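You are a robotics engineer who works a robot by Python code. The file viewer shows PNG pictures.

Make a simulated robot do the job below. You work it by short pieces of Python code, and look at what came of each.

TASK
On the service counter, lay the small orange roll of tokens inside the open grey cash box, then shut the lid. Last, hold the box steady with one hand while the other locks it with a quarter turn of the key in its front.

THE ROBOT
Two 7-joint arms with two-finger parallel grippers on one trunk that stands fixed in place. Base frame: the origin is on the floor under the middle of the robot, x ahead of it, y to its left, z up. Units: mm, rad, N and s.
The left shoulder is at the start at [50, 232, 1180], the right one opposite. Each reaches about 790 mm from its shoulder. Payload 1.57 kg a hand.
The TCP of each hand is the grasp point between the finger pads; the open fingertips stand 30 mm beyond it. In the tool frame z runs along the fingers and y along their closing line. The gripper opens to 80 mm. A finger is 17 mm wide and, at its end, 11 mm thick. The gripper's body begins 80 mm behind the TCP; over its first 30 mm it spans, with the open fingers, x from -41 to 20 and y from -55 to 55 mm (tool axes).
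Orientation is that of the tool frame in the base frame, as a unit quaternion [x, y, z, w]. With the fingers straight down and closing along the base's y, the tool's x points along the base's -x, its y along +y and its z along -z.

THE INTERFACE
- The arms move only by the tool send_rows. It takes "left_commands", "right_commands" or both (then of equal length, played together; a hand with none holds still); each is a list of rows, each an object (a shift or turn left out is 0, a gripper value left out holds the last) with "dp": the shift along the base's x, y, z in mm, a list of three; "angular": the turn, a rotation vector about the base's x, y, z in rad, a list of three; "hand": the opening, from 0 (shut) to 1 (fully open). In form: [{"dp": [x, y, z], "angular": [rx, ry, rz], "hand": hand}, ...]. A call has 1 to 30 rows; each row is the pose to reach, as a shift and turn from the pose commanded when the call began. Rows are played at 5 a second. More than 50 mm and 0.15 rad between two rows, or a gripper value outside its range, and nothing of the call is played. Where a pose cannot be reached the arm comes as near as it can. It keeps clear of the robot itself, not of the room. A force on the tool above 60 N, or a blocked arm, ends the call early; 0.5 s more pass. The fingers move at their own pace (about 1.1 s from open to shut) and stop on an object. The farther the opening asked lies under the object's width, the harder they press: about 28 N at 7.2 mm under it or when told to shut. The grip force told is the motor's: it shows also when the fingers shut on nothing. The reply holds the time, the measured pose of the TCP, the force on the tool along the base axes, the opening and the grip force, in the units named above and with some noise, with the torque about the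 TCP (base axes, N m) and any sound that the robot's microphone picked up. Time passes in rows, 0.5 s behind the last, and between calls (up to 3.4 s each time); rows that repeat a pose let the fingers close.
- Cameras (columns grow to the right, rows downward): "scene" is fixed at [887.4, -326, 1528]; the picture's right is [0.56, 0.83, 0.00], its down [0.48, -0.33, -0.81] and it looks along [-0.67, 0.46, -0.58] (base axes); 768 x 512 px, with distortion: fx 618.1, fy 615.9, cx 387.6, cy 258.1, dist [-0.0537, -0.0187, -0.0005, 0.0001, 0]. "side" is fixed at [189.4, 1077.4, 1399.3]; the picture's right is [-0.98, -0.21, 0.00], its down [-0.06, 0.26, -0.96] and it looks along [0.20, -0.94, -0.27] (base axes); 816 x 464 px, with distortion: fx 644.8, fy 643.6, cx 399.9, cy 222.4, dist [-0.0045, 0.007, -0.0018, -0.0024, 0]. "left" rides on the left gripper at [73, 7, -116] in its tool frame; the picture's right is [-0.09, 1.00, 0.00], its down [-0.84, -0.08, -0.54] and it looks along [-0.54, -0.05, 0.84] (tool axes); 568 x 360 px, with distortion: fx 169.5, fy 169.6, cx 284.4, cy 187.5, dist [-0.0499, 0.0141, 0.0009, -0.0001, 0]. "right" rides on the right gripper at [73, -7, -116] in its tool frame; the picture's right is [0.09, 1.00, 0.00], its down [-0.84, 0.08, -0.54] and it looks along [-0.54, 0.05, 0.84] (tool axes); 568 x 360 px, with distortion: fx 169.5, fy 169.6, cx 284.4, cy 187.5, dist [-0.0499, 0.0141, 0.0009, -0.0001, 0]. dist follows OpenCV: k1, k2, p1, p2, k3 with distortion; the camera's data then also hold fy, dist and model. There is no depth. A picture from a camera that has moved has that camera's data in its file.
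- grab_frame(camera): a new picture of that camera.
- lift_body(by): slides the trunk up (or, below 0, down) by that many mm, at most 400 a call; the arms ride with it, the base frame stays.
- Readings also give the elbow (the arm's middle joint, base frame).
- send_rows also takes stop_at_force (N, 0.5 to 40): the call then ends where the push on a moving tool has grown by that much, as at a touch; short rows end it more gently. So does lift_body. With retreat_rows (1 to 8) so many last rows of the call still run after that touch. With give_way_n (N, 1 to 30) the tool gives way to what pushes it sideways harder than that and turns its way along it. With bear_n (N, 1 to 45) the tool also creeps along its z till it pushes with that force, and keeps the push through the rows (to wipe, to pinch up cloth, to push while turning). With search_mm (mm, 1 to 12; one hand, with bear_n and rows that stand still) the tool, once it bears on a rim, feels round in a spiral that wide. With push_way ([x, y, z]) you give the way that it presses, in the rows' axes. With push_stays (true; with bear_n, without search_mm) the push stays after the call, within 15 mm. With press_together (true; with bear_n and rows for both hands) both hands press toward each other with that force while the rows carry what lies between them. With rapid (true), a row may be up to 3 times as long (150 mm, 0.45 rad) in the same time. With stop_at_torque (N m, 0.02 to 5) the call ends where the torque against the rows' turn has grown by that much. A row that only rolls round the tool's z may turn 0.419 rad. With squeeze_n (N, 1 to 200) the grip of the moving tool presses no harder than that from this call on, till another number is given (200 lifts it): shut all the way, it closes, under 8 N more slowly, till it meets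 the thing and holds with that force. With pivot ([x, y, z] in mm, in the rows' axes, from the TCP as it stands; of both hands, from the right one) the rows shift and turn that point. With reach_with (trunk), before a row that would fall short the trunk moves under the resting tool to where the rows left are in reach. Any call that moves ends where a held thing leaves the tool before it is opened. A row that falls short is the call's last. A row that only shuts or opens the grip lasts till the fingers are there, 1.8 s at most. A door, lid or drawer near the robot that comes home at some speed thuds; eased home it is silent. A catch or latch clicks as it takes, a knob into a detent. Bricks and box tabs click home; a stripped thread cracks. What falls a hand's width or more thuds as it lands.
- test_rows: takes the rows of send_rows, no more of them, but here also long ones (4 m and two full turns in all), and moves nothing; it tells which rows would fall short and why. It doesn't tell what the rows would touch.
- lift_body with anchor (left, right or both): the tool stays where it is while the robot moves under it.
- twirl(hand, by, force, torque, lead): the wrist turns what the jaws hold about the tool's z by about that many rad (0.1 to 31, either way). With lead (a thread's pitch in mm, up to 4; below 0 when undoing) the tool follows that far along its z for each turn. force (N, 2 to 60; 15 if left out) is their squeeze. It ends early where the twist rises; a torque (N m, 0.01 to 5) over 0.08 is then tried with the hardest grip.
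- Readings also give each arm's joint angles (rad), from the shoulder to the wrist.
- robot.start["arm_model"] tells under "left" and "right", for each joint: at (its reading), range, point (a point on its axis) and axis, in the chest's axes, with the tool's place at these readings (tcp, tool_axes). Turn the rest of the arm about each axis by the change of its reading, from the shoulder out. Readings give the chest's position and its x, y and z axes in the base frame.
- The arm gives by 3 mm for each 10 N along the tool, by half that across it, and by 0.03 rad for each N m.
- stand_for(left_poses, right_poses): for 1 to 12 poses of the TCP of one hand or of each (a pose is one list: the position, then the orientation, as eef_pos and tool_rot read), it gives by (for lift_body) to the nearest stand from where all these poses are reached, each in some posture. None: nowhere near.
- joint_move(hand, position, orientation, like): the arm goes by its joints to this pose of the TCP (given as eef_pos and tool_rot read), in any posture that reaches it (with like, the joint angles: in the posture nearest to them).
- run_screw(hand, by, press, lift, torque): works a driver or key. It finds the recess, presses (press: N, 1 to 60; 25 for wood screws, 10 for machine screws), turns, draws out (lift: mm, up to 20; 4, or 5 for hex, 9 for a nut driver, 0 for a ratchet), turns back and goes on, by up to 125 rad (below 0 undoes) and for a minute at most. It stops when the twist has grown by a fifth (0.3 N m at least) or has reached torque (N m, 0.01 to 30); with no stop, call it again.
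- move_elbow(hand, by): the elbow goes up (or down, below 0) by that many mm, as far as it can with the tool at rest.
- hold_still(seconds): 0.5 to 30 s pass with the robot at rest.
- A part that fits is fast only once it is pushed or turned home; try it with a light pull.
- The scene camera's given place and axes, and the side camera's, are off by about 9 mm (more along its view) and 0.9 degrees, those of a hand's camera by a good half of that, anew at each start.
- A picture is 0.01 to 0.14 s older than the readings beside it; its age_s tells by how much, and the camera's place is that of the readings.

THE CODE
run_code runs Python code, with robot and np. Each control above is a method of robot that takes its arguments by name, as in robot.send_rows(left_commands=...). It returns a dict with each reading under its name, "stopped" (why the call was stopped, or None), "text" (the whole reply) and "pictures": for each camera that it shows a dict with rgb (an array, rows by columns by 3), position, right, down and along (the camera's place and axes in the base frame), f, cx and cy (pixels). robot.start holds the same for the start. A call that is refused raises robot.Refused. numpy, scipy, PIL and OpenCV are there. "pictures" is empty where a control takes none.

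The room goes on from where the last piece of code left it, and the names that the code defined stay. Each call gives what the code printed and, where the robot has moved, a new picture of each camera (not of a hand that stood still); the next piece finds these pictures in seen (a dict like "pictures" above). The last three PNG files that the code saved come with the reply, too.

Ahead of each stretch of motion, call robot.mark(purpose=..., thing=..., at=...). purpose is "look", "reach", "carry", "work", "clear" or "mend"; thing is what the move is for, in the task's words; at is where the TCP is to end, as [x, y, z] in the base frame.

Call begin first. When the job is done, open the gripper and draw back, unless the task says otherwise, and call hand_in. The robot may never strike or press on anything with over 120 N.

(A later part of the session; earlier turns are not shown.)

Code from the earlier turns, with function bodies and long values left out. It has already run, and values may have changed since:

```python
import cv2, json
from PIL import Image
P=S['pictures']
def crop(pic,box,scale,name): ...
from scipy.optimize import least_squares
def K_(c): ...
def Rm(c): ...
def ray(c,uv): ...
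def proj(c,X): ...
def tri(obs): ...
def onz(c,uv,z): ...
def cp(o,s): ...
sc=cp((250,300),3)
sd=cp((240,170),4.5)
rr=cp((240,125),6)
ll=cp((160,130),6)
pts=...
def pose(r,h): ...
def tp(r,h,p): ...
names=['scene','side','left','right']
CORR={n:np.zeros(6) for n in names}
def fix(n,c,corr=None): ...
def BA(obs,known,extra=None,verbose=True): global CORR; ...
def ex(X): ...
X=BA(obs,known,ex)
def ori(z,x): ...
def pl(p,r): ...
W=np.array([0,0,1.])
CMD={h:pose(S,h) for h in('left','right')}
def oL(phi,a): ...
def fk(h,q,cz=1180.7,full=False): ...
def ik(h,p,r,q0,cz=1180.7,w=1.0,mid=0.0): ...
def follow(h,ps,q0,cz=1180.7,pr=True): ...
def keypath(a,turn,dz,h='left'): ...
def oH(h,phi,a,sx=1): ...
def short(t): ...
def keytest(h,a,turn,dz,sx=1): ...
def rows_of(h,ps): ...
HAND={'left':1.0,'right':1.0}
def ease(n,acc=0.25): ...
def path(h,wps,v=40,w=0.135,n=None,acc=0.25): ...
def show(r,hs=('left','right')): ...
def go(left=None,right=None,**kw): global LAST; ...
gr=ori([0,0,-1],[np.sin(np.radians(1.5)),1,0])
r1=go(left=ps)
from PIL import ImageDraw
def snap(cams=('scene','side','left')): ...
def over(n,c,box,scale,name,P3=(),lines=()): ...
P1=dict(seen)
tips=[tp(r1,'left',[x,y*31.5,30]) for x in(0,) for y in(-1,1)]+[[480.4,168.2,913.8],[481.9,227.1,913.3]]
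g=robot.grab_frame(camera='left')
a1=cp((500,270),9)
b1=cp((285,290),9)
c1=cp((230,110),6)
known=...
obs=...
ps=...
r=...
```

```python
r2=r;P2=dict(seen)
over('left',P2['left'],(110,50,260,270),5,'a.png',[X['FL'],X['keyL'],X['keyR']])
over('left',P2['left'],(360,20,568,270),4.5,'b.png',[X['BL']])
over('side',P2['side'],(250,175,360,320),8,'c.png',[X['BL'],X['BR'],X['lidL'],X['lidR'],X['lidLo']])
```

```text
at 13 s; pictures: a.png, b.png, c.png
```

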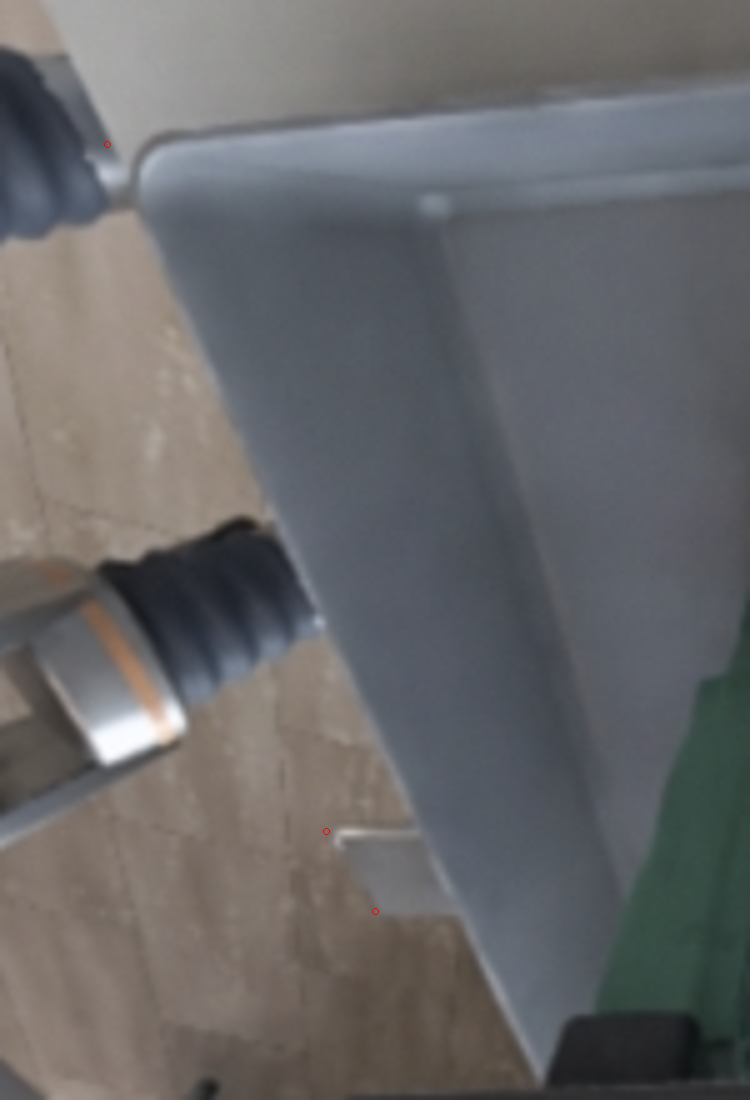

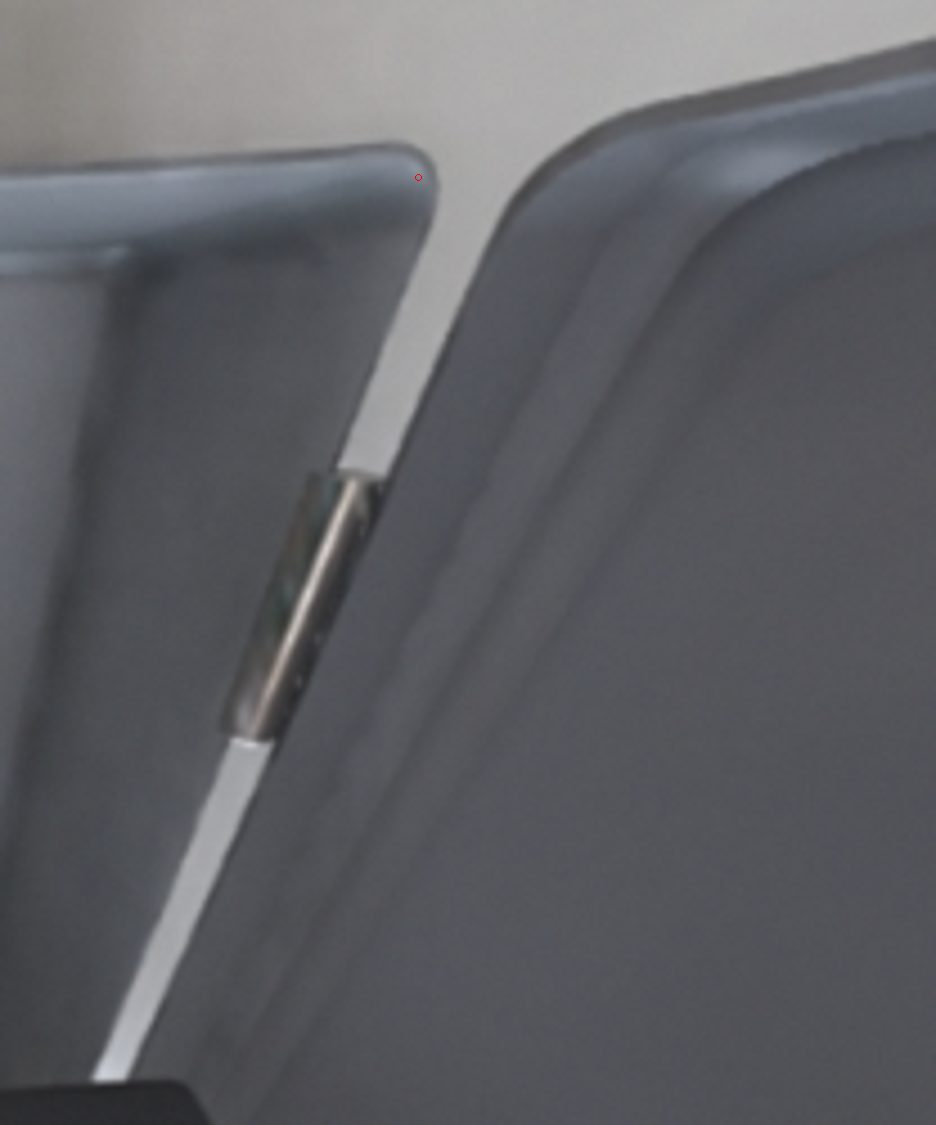

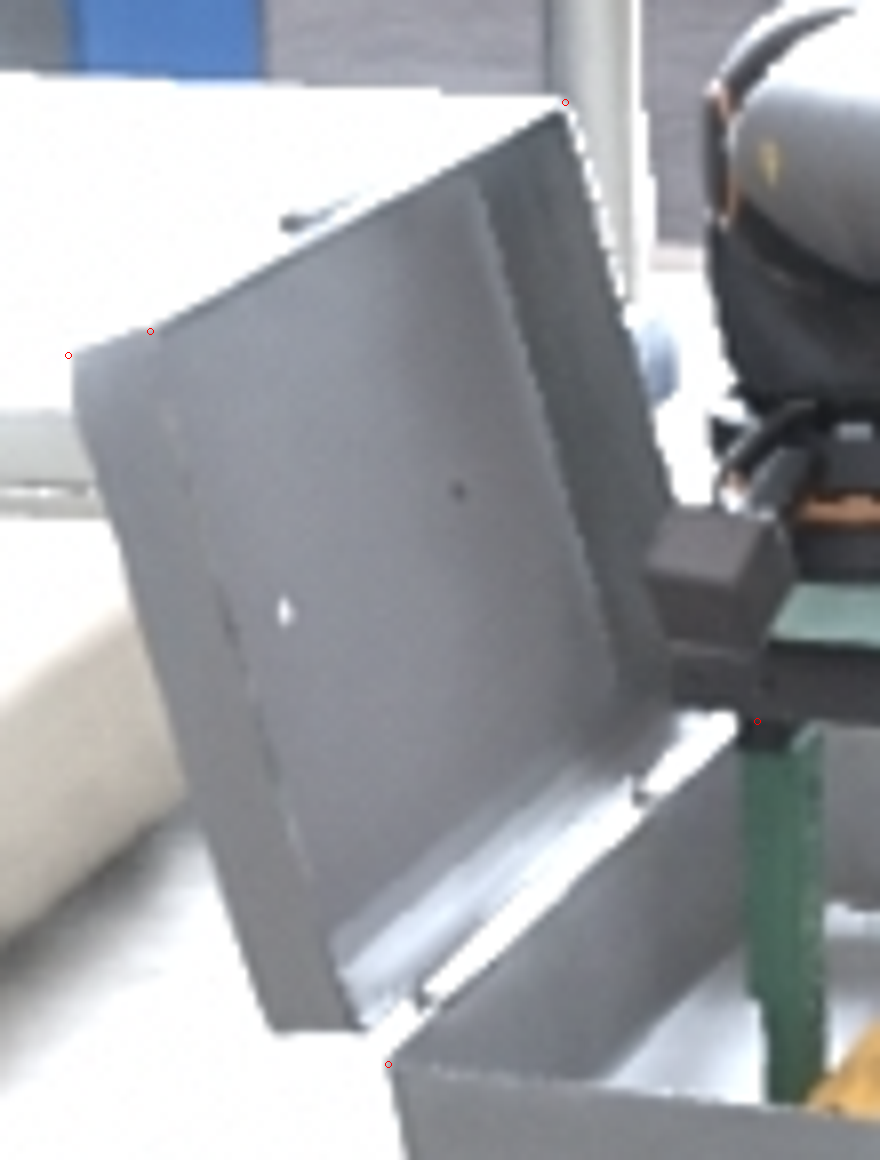

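```python
a2=cp((110,50),5); b2=cp((360,20),4.5); c2=cp((250,175),8)
M0=dict(x0=420,y0=-40,yaw=-0.04,hw=125,D=165,zr=951,uh=167,zh=954,th=1.85,L=167,Hn=25,rl=172,nl=4,hl=33,uk=-35,zk=931,hk=12,vk=0,n0=-2)
def bx(m,u,v,z):
    c,s=np.cos(m['yaw']),np.sin(m['yaw']);return np.array([m['x0']+c*u-s*v,m['y0']+s*u+c*v,z])
def ld(m,r,v,n,th=None):
    th=m['th'] if th is None else th
    return bx(m,m['uh']-r*np.cos(th)+n*np.sin(th),v,m['zh']+r*np.sin(th)+n*np.cos(th))
def geo(m):
    hw,D,zr=m['hw'],m['D'],m['zr']
    return dict(front=(bx(m,0,-hw,zr),bx(m,0,hw,zr)),back=(bx(m,D,-hw,zr),bx(m,D,hw,zr)),lrim=(bx(m,0,hw,zr),bx(m,D,hw,zr)),rrim=(bx(m,0,-hw,zr),bx(m,D,-hw,zr)),
    hinge=(ld(m,0,-hw,0),ld(m,0,hw,0)),lidrear=(ld(m,m['uh']-D,-hw,m['n0']),ld(m,m['uh']-D,hw,m['n0'])),lidfront=(ld(m,m['L'],-hw,m['n0']),ld(m,m['L'],hw,m['n0'])),
    lidleft=(ld(m,0,hw,m['n0']),ld(m,m['L'],hw,m['n0'])),lidright=(ld(m,0,-hw,m['n0']),ld(m,m['L'],-hw,m['n0'])),lidtopleft=(ld(m,0,hw-3,m['Hn']),ld(m,m['L'],hw-3,m['Hn'])),
    lipL=(ld(m,m['rl'],m['hl'],m['nl']),),lipR=(ld(m,m['rl'],-m['hl'],m['nl']),),keyL=(bx(m,m['uk'],m['vk']+m['hk'],m['zk']),),keyR=(bx(m,m['uk'],m['vk']-m['hk'],m['zk']),))
LO=[]
def add(k,n,c,f,*uvs):
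    for uv in uvs: LO.append((k,n,c,f(*uv)))
add('front','left',P2['left'],a2,(138,215),(210,370),(325,630),(420,835),(543,1085))
add('lrim','left',P2['left'],a2,(200,130),(470,104),(740,79)); add('keyL','left',P2['left'],a2,(335,831)); add('keyR','left',P2['left'],a2,(378,913))
add('lrim','left',P2['left'],b2,(10,176),(370,143)); add('back','left',P2['left'],b2,(432,225),(338,468),(230,740),(95,1078)); add('hinge','left',P2['left'],b2,(345,477),(250,735))
add('hinge','side',P2['side'],c2,(427,997),(640,792)); add('lidleft','side',P2['side'],c2,(170,410),(290,830),(350,1010)); add('lidtopleft','side',P2['side'],c2,(85,440),(268,1025)); add('lidfront','side',P2['side'],c2,(170,323),(555,106)); add('lipL','side',P2['side'],c2,(290,222))
add('front','scene',P['scene'],sc,(130,323),(330,233),(590,116)); add('lrim','scene',P['scene'],sc,(641,133),(756,246)); add('rrim','scene',P['scene'],sc,(112,368))
add('lidfront','scene',P['scene'],sc,(375,455),(600,335),(870,197),(1015,122)); add('lipL','scene',P['scene'],sc,(828,233)); add('lipR','scene',P['scene'],sc,(648,331)); add('lidright','scene',P['scene'],sc,(343,490),(313,630))
add('lrim','side',P['side'],sd,(290,623),(640,665)); add('rrim','side',P['side'],sd,(490,428),(790,455))
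add('lrim','left',P1['left'],c1,(170,790),(610,771))
add('front','left',P['left'],ll,(200,196),(580,176)); add('lidfront','left',P['left'],ll,(480,773),(620,768)); add('hinge','left',P['left'],ll,(565,460)); add('lipL','left',P['left'],ll,(440,781))
add('front','right',P['right'],rr,(300,172),(720,222))
for k in('keyL','keyR'):
    for n,uv in pts[k].items(): LO.append((k,n,P[n],uv))
PO=[o for o in obs if o[0] in('t1','t2','t3','t4','roll','stamp','rollL')]
def und(c,uv): return np.r_[cv2.undistortPointsIter(np.array([[uv]],float),K_(c),np.array(c['dist'],float),None,None,(3,100,1e-9))[0,0],1]
def fit(M0,LO,PO,known,pri=None):
    global CORR
    mk=list(M0);ks=sorted({o[0] for o in PO})
    X0=[tri([(fix(n,c),uv) for k2,n,c,uv in PO if k2==k])[0] for k in ks]
    x0=np.r_[np.concatenate([CORR[n] for n in names]),[M0[k] for k in mk],np.ravel(X0)]
    al=[(k,n,c,und(c,uv)) for k,n,c,uv in LO+PO]+[(Y,n,c,und(c,uv)) for n,c,Y,uv in known]
    def f(x,rep=False):
        corr={n:x[6*i:6*i+6] for i,n in enumerate(names)};m=dict(zip(mk,x[24:]));G=geo(m)
        G.update({k:(p,) for k,p in zip(ks,x[24+len(mk):].reshape(-1,3))});r=[];cache={}
        for k,n,c,d in al:
            if id(c) not in cache:
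                cc=fix(n,c,corr);cache[id(c)]=(cc['position'],Rm(cc))
            o,Mx=cache[id(c)];g=G[k] if isinstance(k,str) else (k,)
            Y=[Mx@(p-o) for p in g]
            if len(Y)==1: e=list((Y[0][:2]/Y[0][2]-d[:2])*c['f'])
            else:
                l=np.cross(Y[0],Y[1]);e=[l@d/np.hypot(l[0],l[1])*c['f']]
            if rep and np.abs(e).max()>1.2: print('  res',k if isinstance(k,str) else 'tip',n,np.round(e,1))
            r+=[v/0.7 for v in e]
        for n in names:
            s=1 if n in('scene','side') else 0.55
            r+=list(corr[n][:3]/(np.array([5,5,8])*s))+list(corr[n][3:]/(0.01*s))
        r+=[(m['L']-m['uh'])/2,(m['zh']+m['n0']-m['zr'])/2,m['vk']/2]
        return np.array(r)
    o=least_squares(f,x0,loss='soft_l1',x_scale='jac');x=o.x;f(x,True)
    CORR={n:x[6*i:6*i+6] for i,n in enumerate(names)};m=dict(zip(mk,x[24:]))
    for n in names: print(n,CORR[n][:3].round(1),np.degrees(CORR[n][3:]).round(2))
    print({k:round(float(np.degrees(v) if k in('yaw','th') else v),1) for k,v in m.items()});print(dict(zip(ks,x[24+len(mk):].reshape(-1,3).round(1).tolist())))
    return m
M=fit(M0,LO,PO,known)
G=geo(M);Ls=[g for g in G.values() if len(g)==2];Ps=[g[0] for g in G.values() if len(g)==1]
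over('left',P2['left'],(110,20,568,270),2.5,'a.png',Ps,Ls)
over('scene',P['scene'],(250,300,630,512),3,'b.png',Ps,Ls)
over('side',P['side'],(240,170,450,400),4.5,'c.png',Ps,Ls)
```

```text
res lrim left [-1.2]
  res stamp side [ 0.2 -1.4]
  res tip scene [ 1.8 -1. ]
  res tip left [ 1.9 -0.6]
scene [6.8 0.8 8.6] [-0.25 -1.04  0.65]
side [-0.9  1.8  1. ] [ 0.17  0.13 -0.21]
left [-1.8 -0.4  1.8] [ 0.04  0.07 -0.59]
right [-1.7  5.5  6.9] [-0.19 -0.06  0.17]
{'x0': 418.4, 'y0': -40.1, 'yaw': -2.4, 'hw': 124.7, 'D': 168.4, 'zr': 951.3, 'uh': 169.4, 'zh': 952.5, 'th': 105.0, 'L': 169.3, 'Hn': 21.4, 'rl': 173.7, 'nl': 4.6, 'hl': 33.0, 'uk': -33.8, 'zk': 931.0, 'hk': 11.5, 'vk': -0.2, 'n0': -1.0}
{'roll': [481.1, 197.0, 912.2], 'rollL': [481.2, 224.8, 912.7], 'stamp': [499.2, -200.7, 962.2], 't1': [462.6, 433.0, 898.4], 't2': [452.3, 491.8, 897.7], 't3': [541.2, 506.8, 898.5], 't4': [552.1, 448.4, 898.5]}
at 13 s; pictures: a.png, b.png, c.png
```

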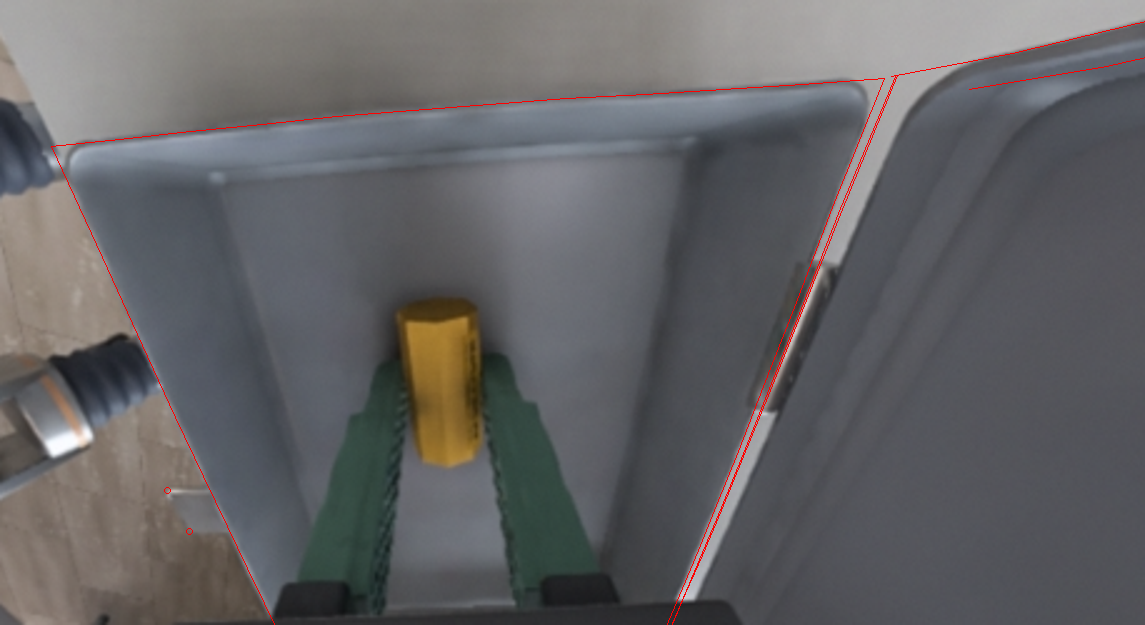

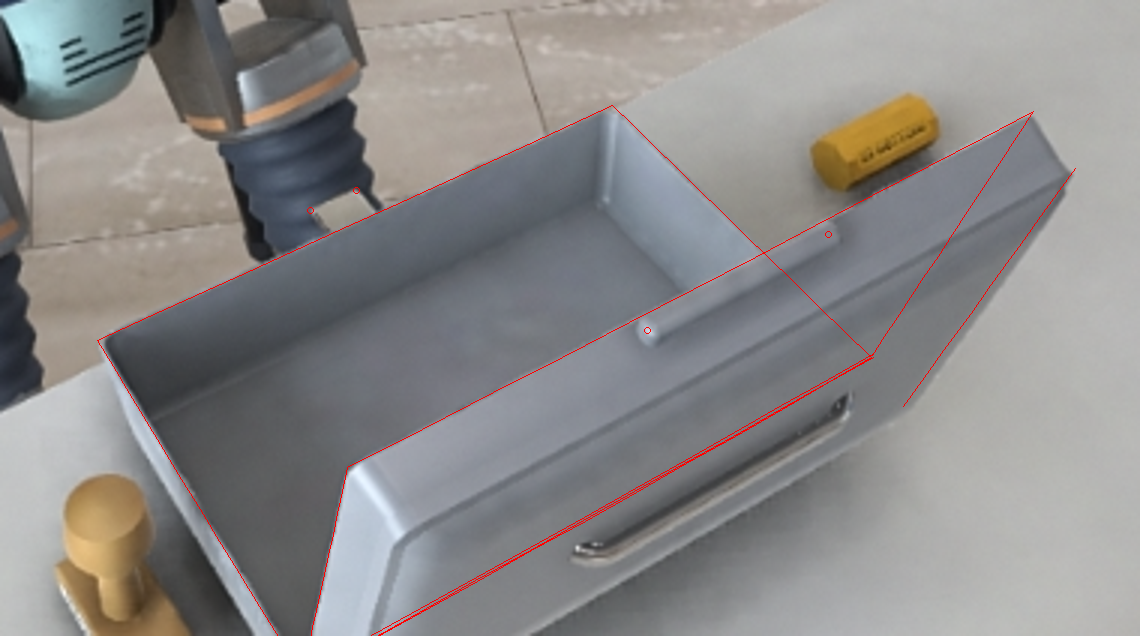

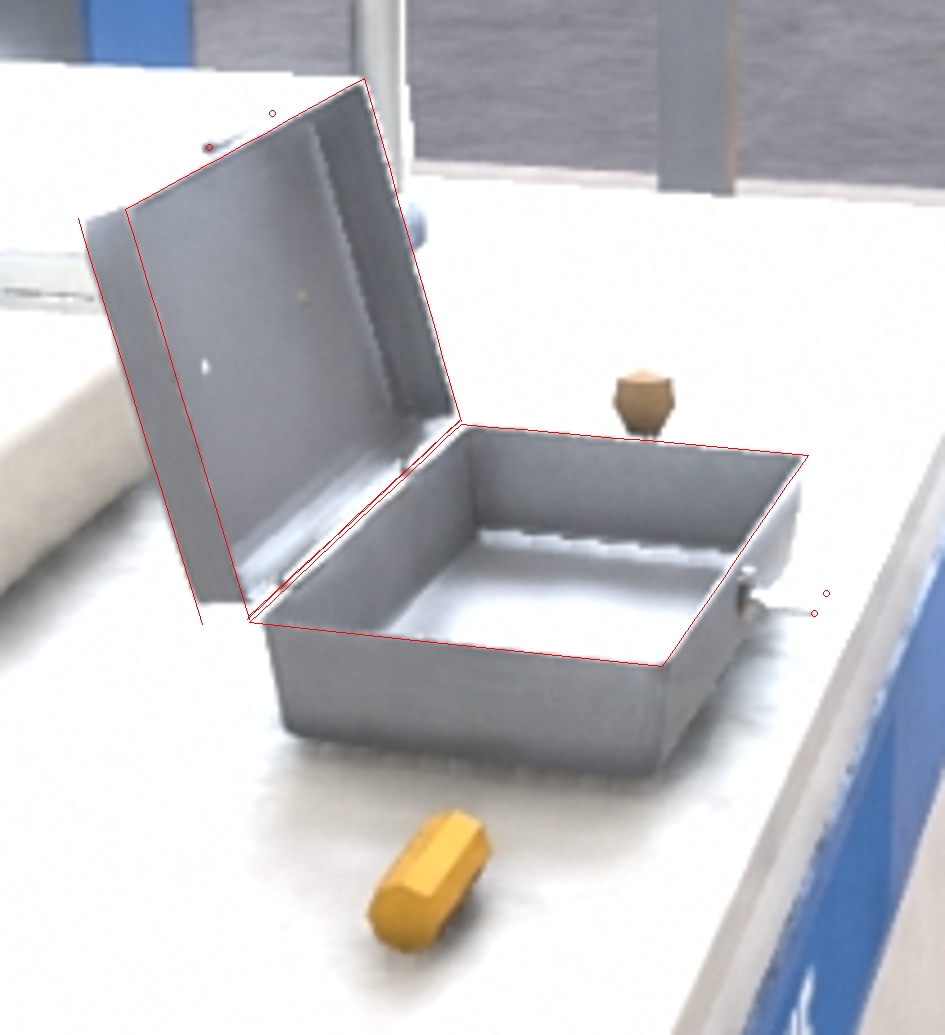

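```python
yaw=M['yaw']; U=np.array([np.cos(yaw),np.sin(yaw),0]); V=np.array([-U[1],U[0],0])
A_=25; VL=20
def phi_(th): return np.interp(th,[0,15,78,105],[45,47,64,66])
def fork_push(th,g,clear=0,e=15):
    ph=phi_(th);r=oL(ph,A_);z0=U*np.cos(np.radians(ph))-W*np.sin(np.radians(ph));y=r.apply([0,1,0])
    tip=ld(M,M['L'],VL,M['Hn'],np.radians(th))+e*z0+clear*y
    return tip-r.apply([0,g/2,30]),r,g/80
def fork_hold(th,g,e=15):
    ph=phi_(th);r=oL(ph,A_);z0=U*np.cos(np.radians(ph))-W*np.sin(np.radians(ph));y=r.apply([0,1,0])
    a=ld(M,M['L'],VL,M['n0'],np.radians(th));l=ld(M,M['rl'],VL,M['nl'],np.radians(th))
    tip=a+e*z0+min(0,(l-a)@y-4)*y
    return tip-r.apply([0,-g/2,30]),r,g/80
def fpts(p,r,g):
    Q=[[x,s*(g/2+t),z] for x in(-8.5,8.5) for s in(-1,1) for z in np.linspace(-80,30,56) for t in(0,11 if z>5 else 15)]
    Q+=[[x,y,z] for x in(-41,20) for y in(-55,55) for z in(-80,-110)]
    return p+r.apply(Q)
def lidpts(th):
    q=[(r,M['Hn']) for r in np.linspace(0,M['L'],85)]+[(r,M['Hn']-3) for r in np.linspace(0,M['L'],85)]+[(M['L'],n) for n in np.linspace(M['n0'],M['Hn'],12)]+[(M['rl']+4*np.cos(t),M['nl']+4*np.sin(t)) for t in np.linspace(0,6.28,16)]
    return np.array([ld(M,r,0,n,np.radians(th)) for r,n in q])
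def to2(Q): return np.c_[(Q-[M['x0'],M['y0'],0])@U,Q[:,2]]
from scipy.spatial.distance import cdist
def clr(q,th): return cdist(to2(fpts(q[0],q[1],q[2]*80)),to2(lidpts(th))).min()
f0=fork_push(105,36,7); f1=fork_push(105,36,5,e=-18)
print(f0[0],f1[0])
CMDs=dict(CMD);HAND['left']=0.55
CMD['left']=(np.array([497,0,938.]),gr)
up=path('left',[([497,0,1000],gr,0.55,28),([520,0,1105],oL(82,8),0.5),([575,-3,1166],oL(71,20),0.45),f1+(30,),f0+(15,)],acc=0.15)
print(len(up),[(q[0].round().tolist(),round(clr(q,105))) for q in up])
CMD['left']=(np.array([497,0,939.3]),gr)
arc=[fork_push(t,36) for t in(100,90,80)]+[fork_hold(t,g) for t,g in((60,40),(45,46),(30,52),(15,56),(5,56))]
print(robot.test_rows(left_commands=rows_of('left',up+arc))['text'])
```

```text
[ 638.46625743  -16.42117071 1117.11161532] [ 623.229723    -15.79489351 1146.44514213]
14 [([497.0, 0.0, 946.0], 73), ([497.0, 0.0, 965.0], 74), ([497.0, 0.0, 991.0], 78), ([499.0, 0.0, 1022.0], 80), ([506.0, 0.0, 1059.0], 80), ([516.0, 0.0, 1095.0], 83), ([532.0, -0.0, 1127.0], 67), ([557.0, -2.0, 1158.0], 43), ([583.0, -4.0, 1165.0], 28), ([610.0, -12.0, 1155.0], 11), ([626.0, -16.0, 1143.0], 12), ([634.0, -16.0, 1132.0], 9), ([638.0, -16.0, 1122.0], 8), ([638.0, -16.0, 1117.0], 7)]
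every row is in reach
at 13 s; pictures: scene, side
```

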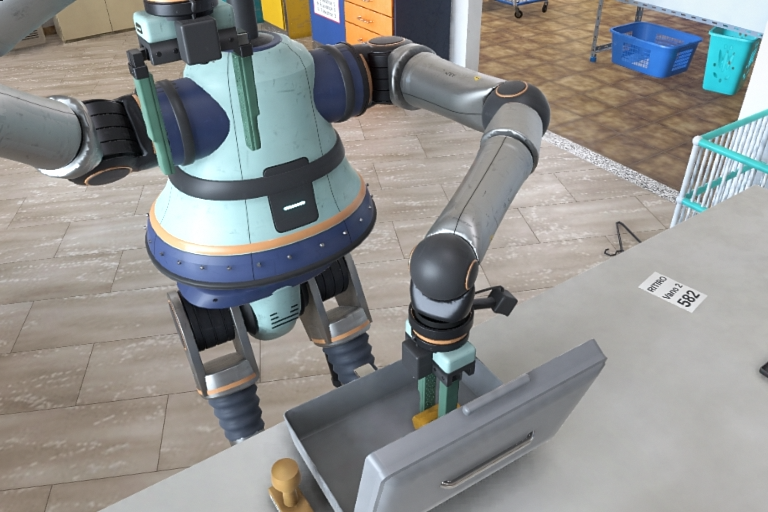

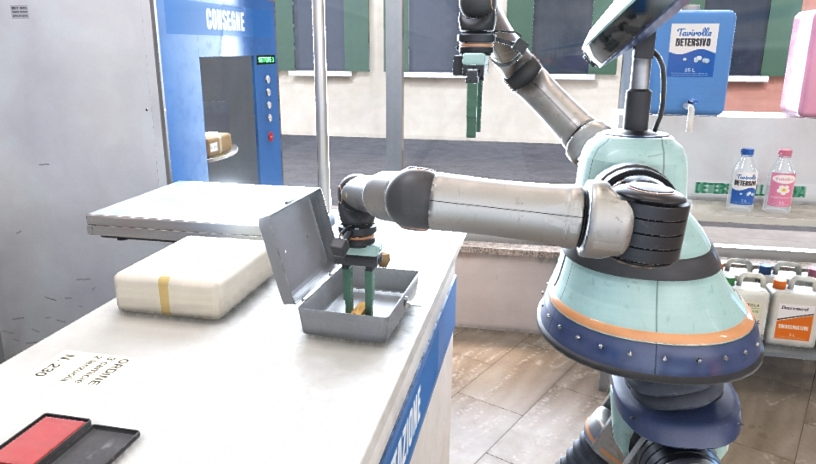

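```python
robot.mark(purpose='clear',thing='orange roll of tokens',at=[497,0,938])
r=go(left=[([497,0,938.3],gr,0.0),([497,0,938.3],gr,0.55)])
f1=fork_push(105,36,8,e=-22)
up=path('left',[([497,0,1000],gr,0.55,26),([520,0,1105],oL(82,8),0.5),([575,-5,1170],oL(71,20),0.45),f1+(26,),f0+(13,)],acc=0.15)
print([round(clr(q,105)) for q in up])
robot.mark(purpose='reach',thing='lid of the cash box',at=[float(x) for x in f0[0].round()])
if r['left_finger_gap']>38: r3=go(left=up)
```

```text
t 13.9 stopped None chest [-0.2, 0.6, 1180.5]
left [4.967e+02 9.000e-01 9.379e+02] err [-0.3  0.9 -0.4] [-0.1  0.2  0.2] F [0.4, 0.0, 1.0] T [0.01, 0.0, 0.01] gap 44.7 grip 0.1 q [1.649, 0.079, -1.82, 1.169, 1.745, -1.379, -0.532]
  > left joints allow a turn about the tool's z of: [2.443, -3.84]
[73, 74, 78, 80, 79, 84, 68, 45, 33, 18, 12, 8, 8, 9, 7]
t 17.3 stopped None chest [-0.2, 0.7, 1180.7]
left [ 639.1  -19.3 1114.7] err [ 0.6 -2.9 -2.4] [-0.2  0.1  0.1] F [0.1, -0.7, 0.2] T [-0.02, 0.0, 0.01] gap 36.6 grip 0.0 q [1.765, 0.101, -1.539, 0.799, 1.789, -1.155, -1.007]
  > left joints allow a turn about the tool's z of: [1.92, -4.014]
at 17 s; pictures: scene, left, side
```

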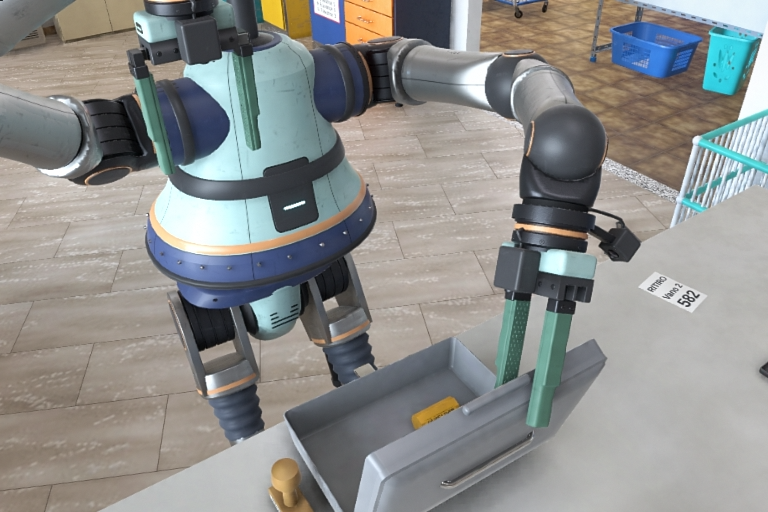

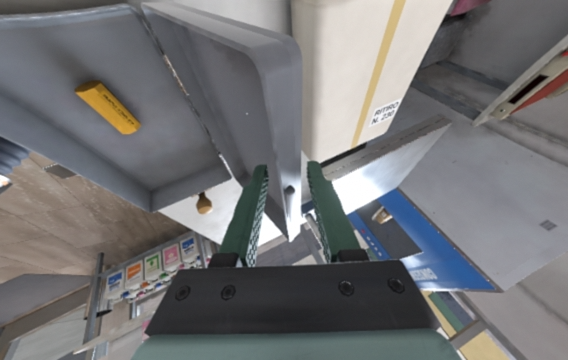

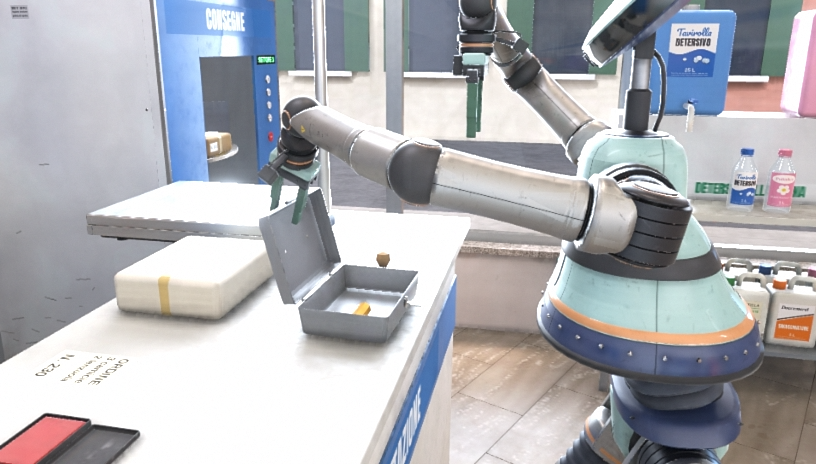

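```python
P3=dict(seen)
def lidlines(th,m=None):
    m=m or M;th=np.radians(th);hw=m['hw'];L=m['L']
    out=[[ld(m,0,hw,n,th),ld(m,L,hw,n,th),ld(m,L,-hw,n,th),ld(m,0,-hw,n,th)] for n in(m['n0'],m['Hn'])]
    out+=[[ld(m,m['rl'],-m['hl'],m['nl'],th),ld(m,m['rl'],m['hl'],m['nl'],th)]]
    out+=[[bx(m,m['D'],hw,m['zr']),bx(m,0,hw,m['zr']),bx(m,0,-hw,m['zr']),bx(m,m['D'],-hw,m['zr'])]]
    return out
over('left',P3['left'],(100,0,380,260),4,'a.png',[tp(r3,'left',[x,y*18.3,30]) for x in(-7,7) for y in(-1,1)],lidlines(105))
over('left',P3['left'],(240,140,340,250),10,'b.png')
```

```text
at 17 s; pictures: a.png, b.png
```

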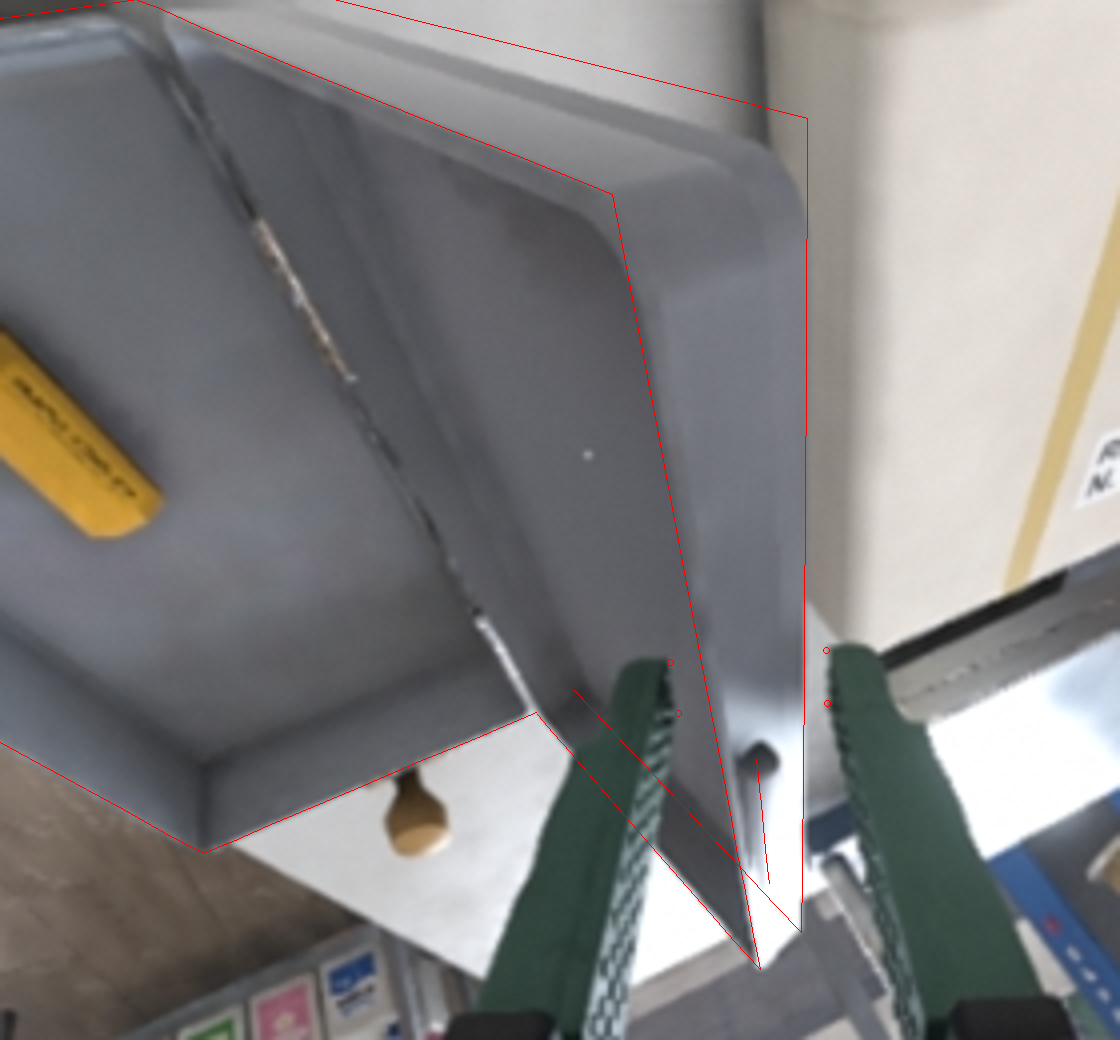

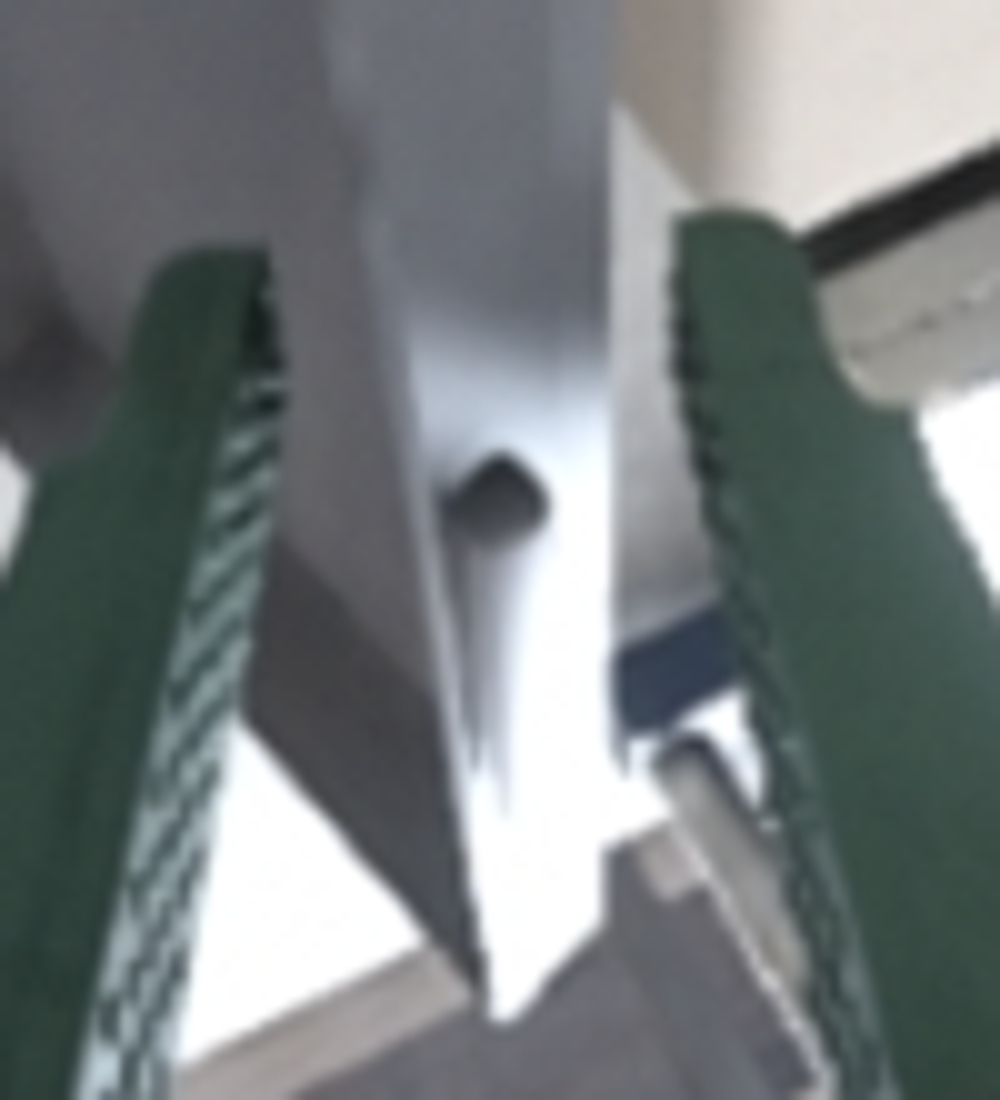

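```python
wps=[fork_push(t,36,e=14)+(7,) for t in(104,97,90,83,76)]+[fork_hold(62,36)+(7,)]
ps=path('left',wps,acc=0.1)
print(len(ps))
robot.mark(purpose='work',thing='lid of the cash box',at=[410,-8,992])
r4=go(left=ps,stop_at_force=10)
```

```text
21
t 22.7 stopped None chest [-0.2, 0.6, 1180.6]
left [ 519.6  -13.2 1120.9] err [ 1.5 -1.7 -0.2] [-0.1  0.1  0.1] F [-0.3, -0.5, -1.2] T [0.01, -0.04, 0.04] gap 36.8 grip 0.0 q [1.869, 0.445, -1.606, 1.665, 1.536, -1.035, -0.428]
  > left joints allow a turn about the tool's z of: [2.443, -3.316]
at 23 s; pictures: scene, left, side
```

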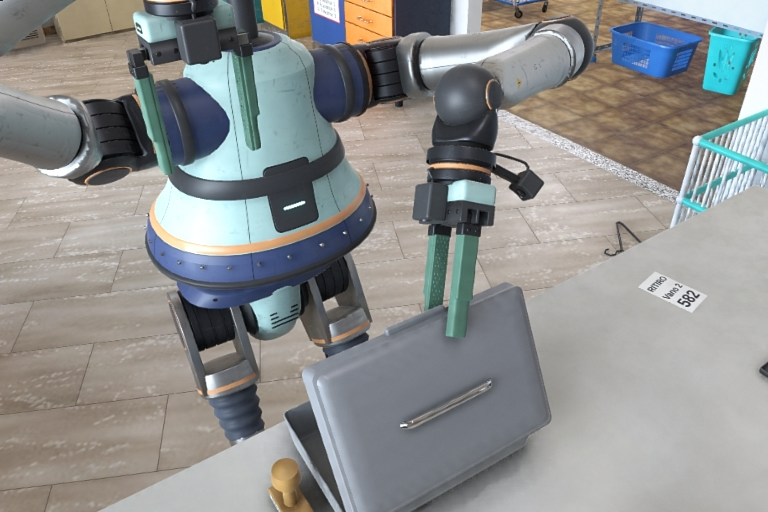

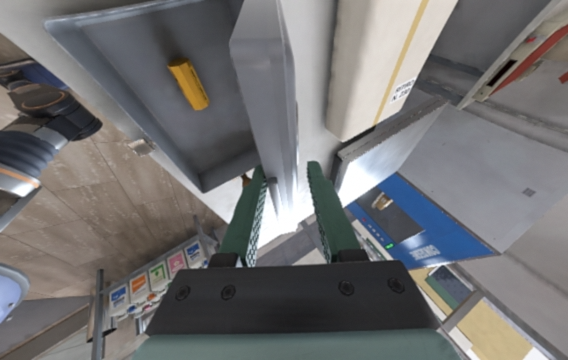

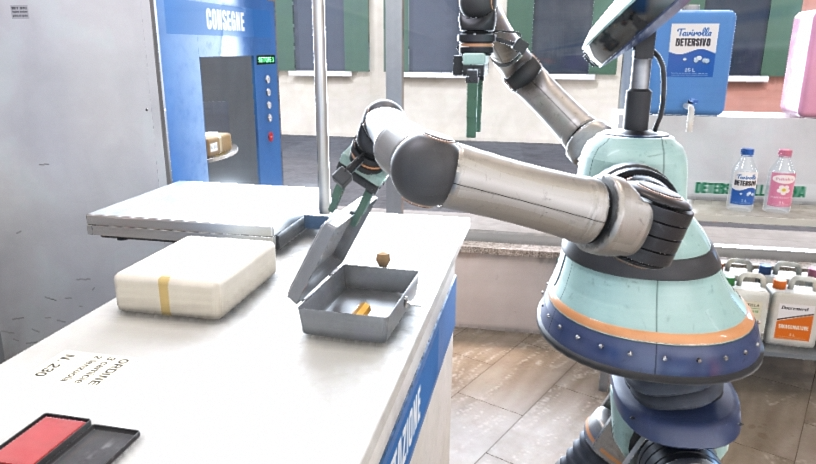

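```python
P4=dict(seen)
over('left',P4['left'],(30,0,340,260),3.6,'a.png',[G['keyL'][0],G['keyR'][0]],lidlines(62))
wps=[fork_hold(t,g)+(14,) for t,g in((52,39),(42,44),(32,50),(22,55),(13,56))]
ps=path('left',wps,acc=0.25)
r5=go(left=ps);P5=dict(r5['pictures']);print(P5.keys())
if 'left' not in P5: P5,_=snap()
over('left',P5['left'],(150,20,420,270),4,'b.png',[G['keyL'][0],G['keyR'][0]],lidlines(13))
```

```text
t 25.4 stopped None chest [-0.8, -1.4, 1181.6]
left [ 434.2   -9.9 1015.3] err [-0.5 -1.9 -1.1] [ 0.  -0.   0.2] F [-1.2, -0.6, -3.0] T [0.03, 0.01, -0.02] gap 57.1 grip 0.8 q [1.709, 0.529, -1.812, 2.204, 0.717, -1.026, 0.209]
  > left joints allow a turn about the tool's z of: [4.363, -3.84]
dict_keys([])
at 25 s; pictures: scene, left, side, a.png, b.png
```

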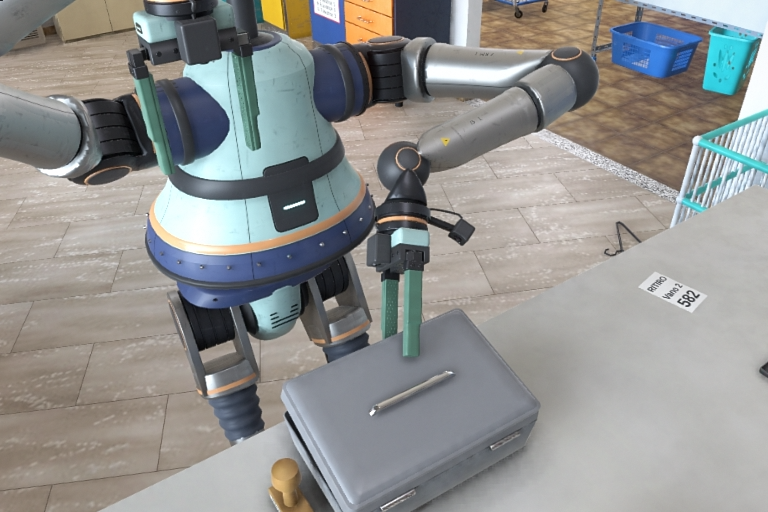

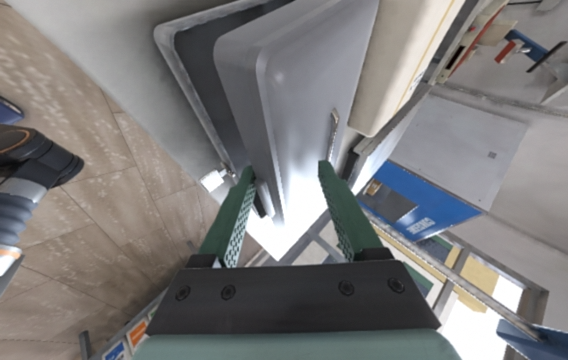

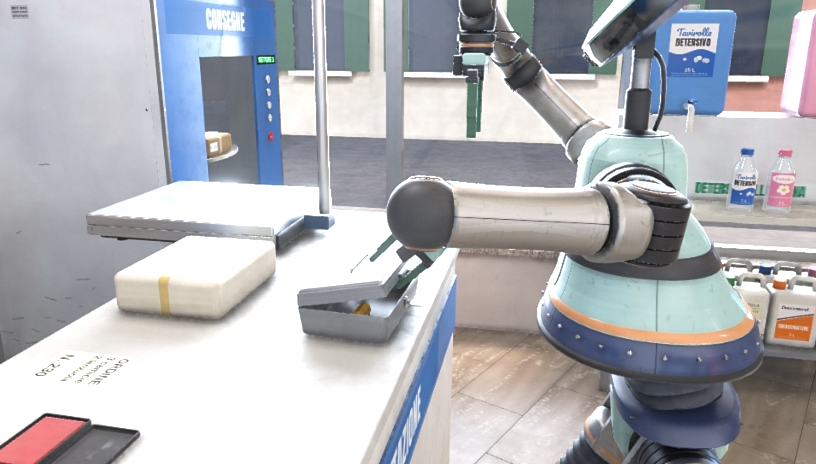

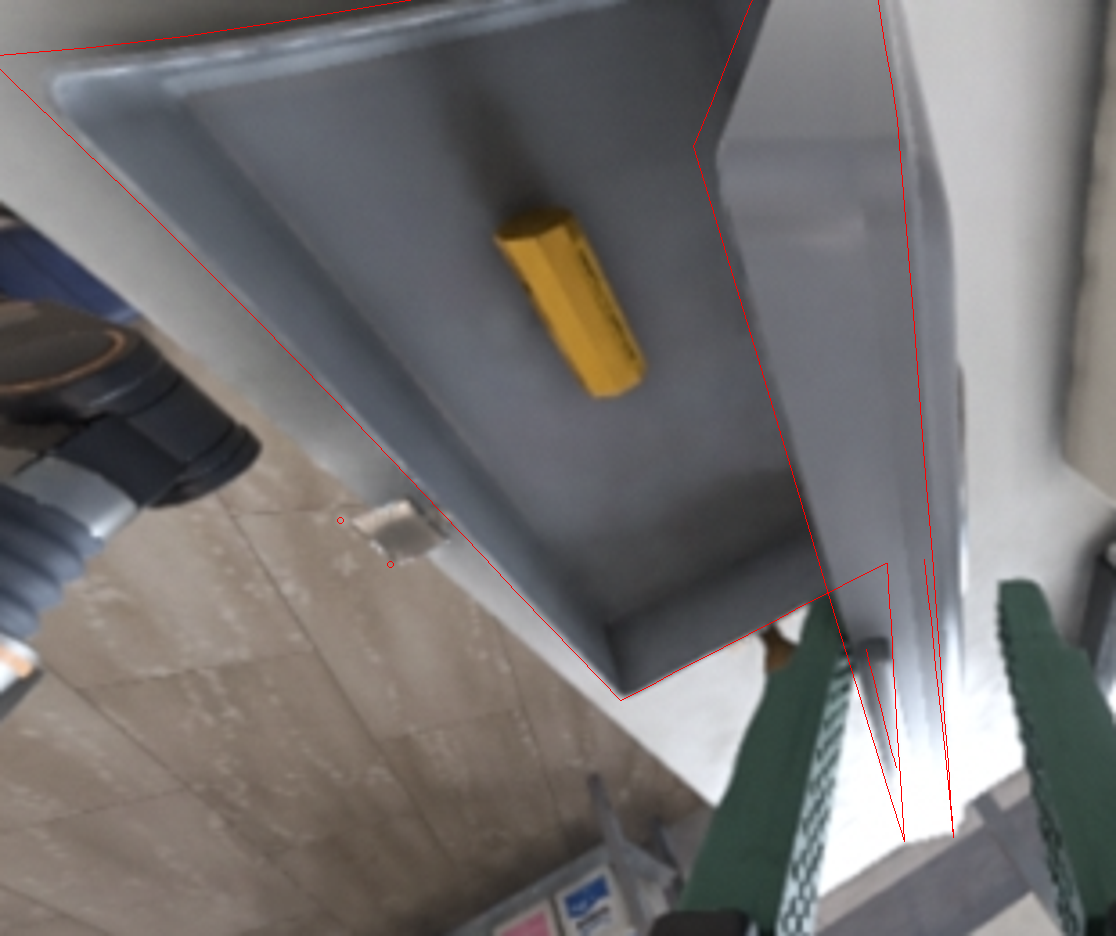

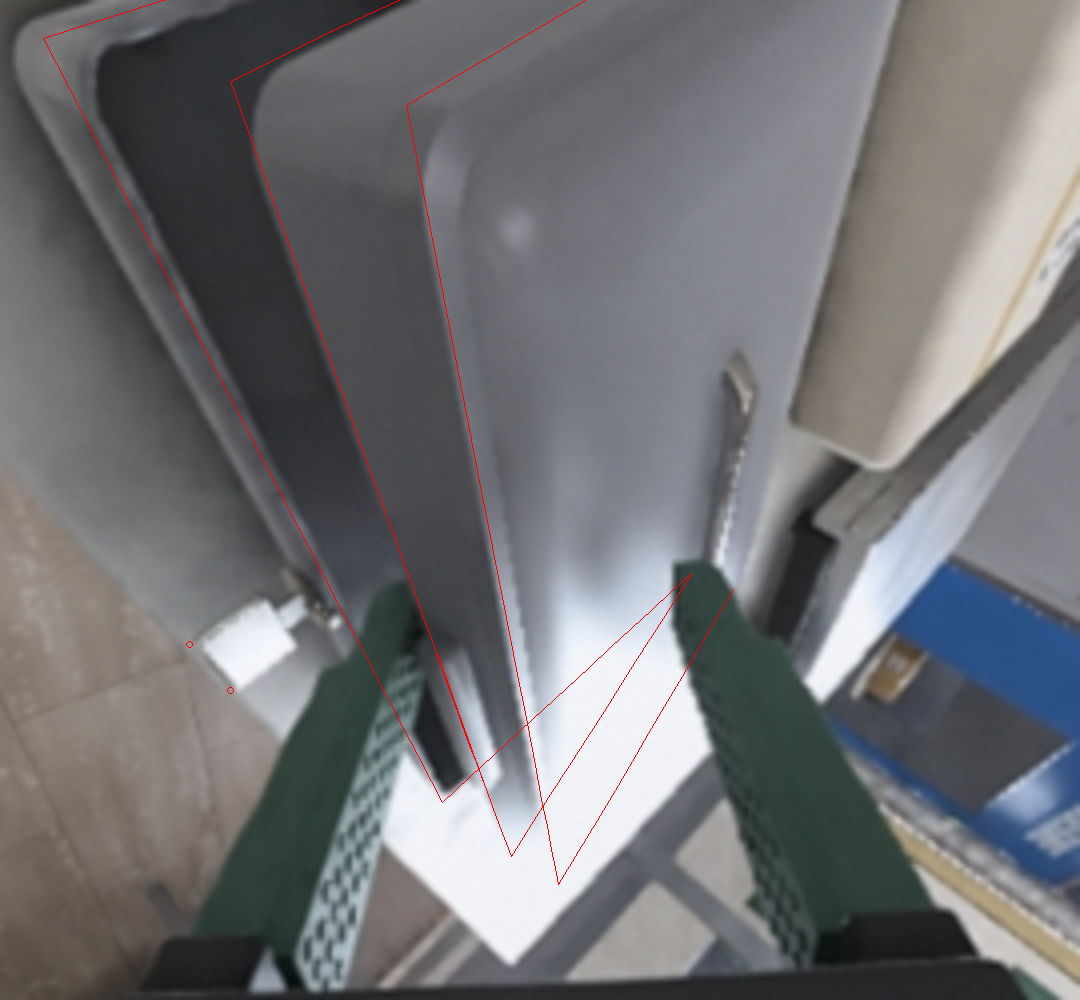

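```python
def shift(a,b,box):
    f=lambda c:cv2.cvtColor(c['rgb'][box[1]:box[3],box[0]:box[2]],cv2.COLOR_RGB2GRAY).astype(np.float32)
    w=np.eye(2,3,dtype=np.float32);cc,w=cv2.findTransformECC(f(a),f(b),w,cv2.MOTION_TRANSLATION);return round(cc,3),w[:,2].round(2)
print('box shift in side picture',shift(P['side'],P5['side'],(295,312,410,348)))
a4=cp((30,0),3.6); b5=cp((150,20),4); a3=cp((100,0),4)
add('front','left',P4['left'],a4,(62,115),(250,302),(470,532),(610,682)); add('keyL','left',P4['left'],a4,(350,520)); add('keyR','left',P4['left'],a4,(398,565)); add('lrim','left',P4['left'],a4,(90,68),(400,16))
add('front','left',P5['left'],b5,(95,130),(210,365),(285,515)); add('keyL','left',P5['left'],b5,(197,643)); add('keyR','left',P5['left'],b5,(238,690))
add('lidfront','left',P3['left'],a3,(630,280),(690,580),(745,880)); add('lipL','left',P3['left'],a3,(760,760)); add('rrim','left',P3['left'],a3,(240,842),(500,727)); add('front','left',P3['left'],a3,(10,745),(180,838)); add('hinge','left',P3['left'],a3,(260,225),(350,377))
M=fit(M,LO,PO,known);G=geo(M)
over('left',P5['left'],(180,140,290,230),10,'a.png',[G['keyL'][0],G['keyR'][0]]+[tp(r5,'left',[x,-28.5,30]) for x in(-7,7)],lidlines(13))
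over('side',P5['side'],(285,230,445,350),7,'b.png',[G['keyL'][0],G['keyR'][0]],lidlines(13))
over('scene',P5['scene'],(260,290,560,512),4,'c.png',[],lidlines(13))
```

```text
box shift in side picture (0.906, array([0.79, 0.05], dtype=float32))
  res lrim left [-1.3]
  res lrim left [-1.4]
  res lrim left [2.1]
  res lrim left [1.5]
  res front left [-1.5]
  res front left [-2.]
  res stamp side [ 0.2 -1.4]
  res tip scene [ 1.6 -0.6]
  res tip left [-1.4 -0.9]
  res tip left [ 1.8 -1.4]
scene [8.4 0.9 8.9] [-0.23 -1.17  0.71]
side [-0.1  3.8  1.3] [ 0.3   0.08 -0.21]
left [-0.7  0.8  0.9] [ 0.18 -0.2  -0.75]
right [-1.5  5.3  7. ] [-0.26 -0.11  0.08]
{'x0': 418.3, 'y0': -40.5, 'yaw': -2.3, 'hw': 124.6, 'D': 169.1, 'zr': 952.1, 'uh': 167.7, 'zh': 955.8, 'th': 105.2, 'L': 167.5, 'Hn': 23.8, 'rl': 172.1, 'nl': 6.9, 'hl': 32.8, 'uk': -33.3, 'zk': 932.4, 'hk': 11.7, 'vk': -0.4, 'n0': 1.3}
{'roll': [481.0, 196.1, 912.5], 'rollL': [481.1, 224.6, 913.2], 'stamp': [499.5, -201.0, 963.4], 't1': [462.2, 431.4, 898.6], 't2': [451.7, 490.2, 897.8], 't3': [540.5, 505.2, 898.5], 't4': [551.5, 446.9, 898.6]}
at 25 s; pictures: a.png, b.png, c.png
```

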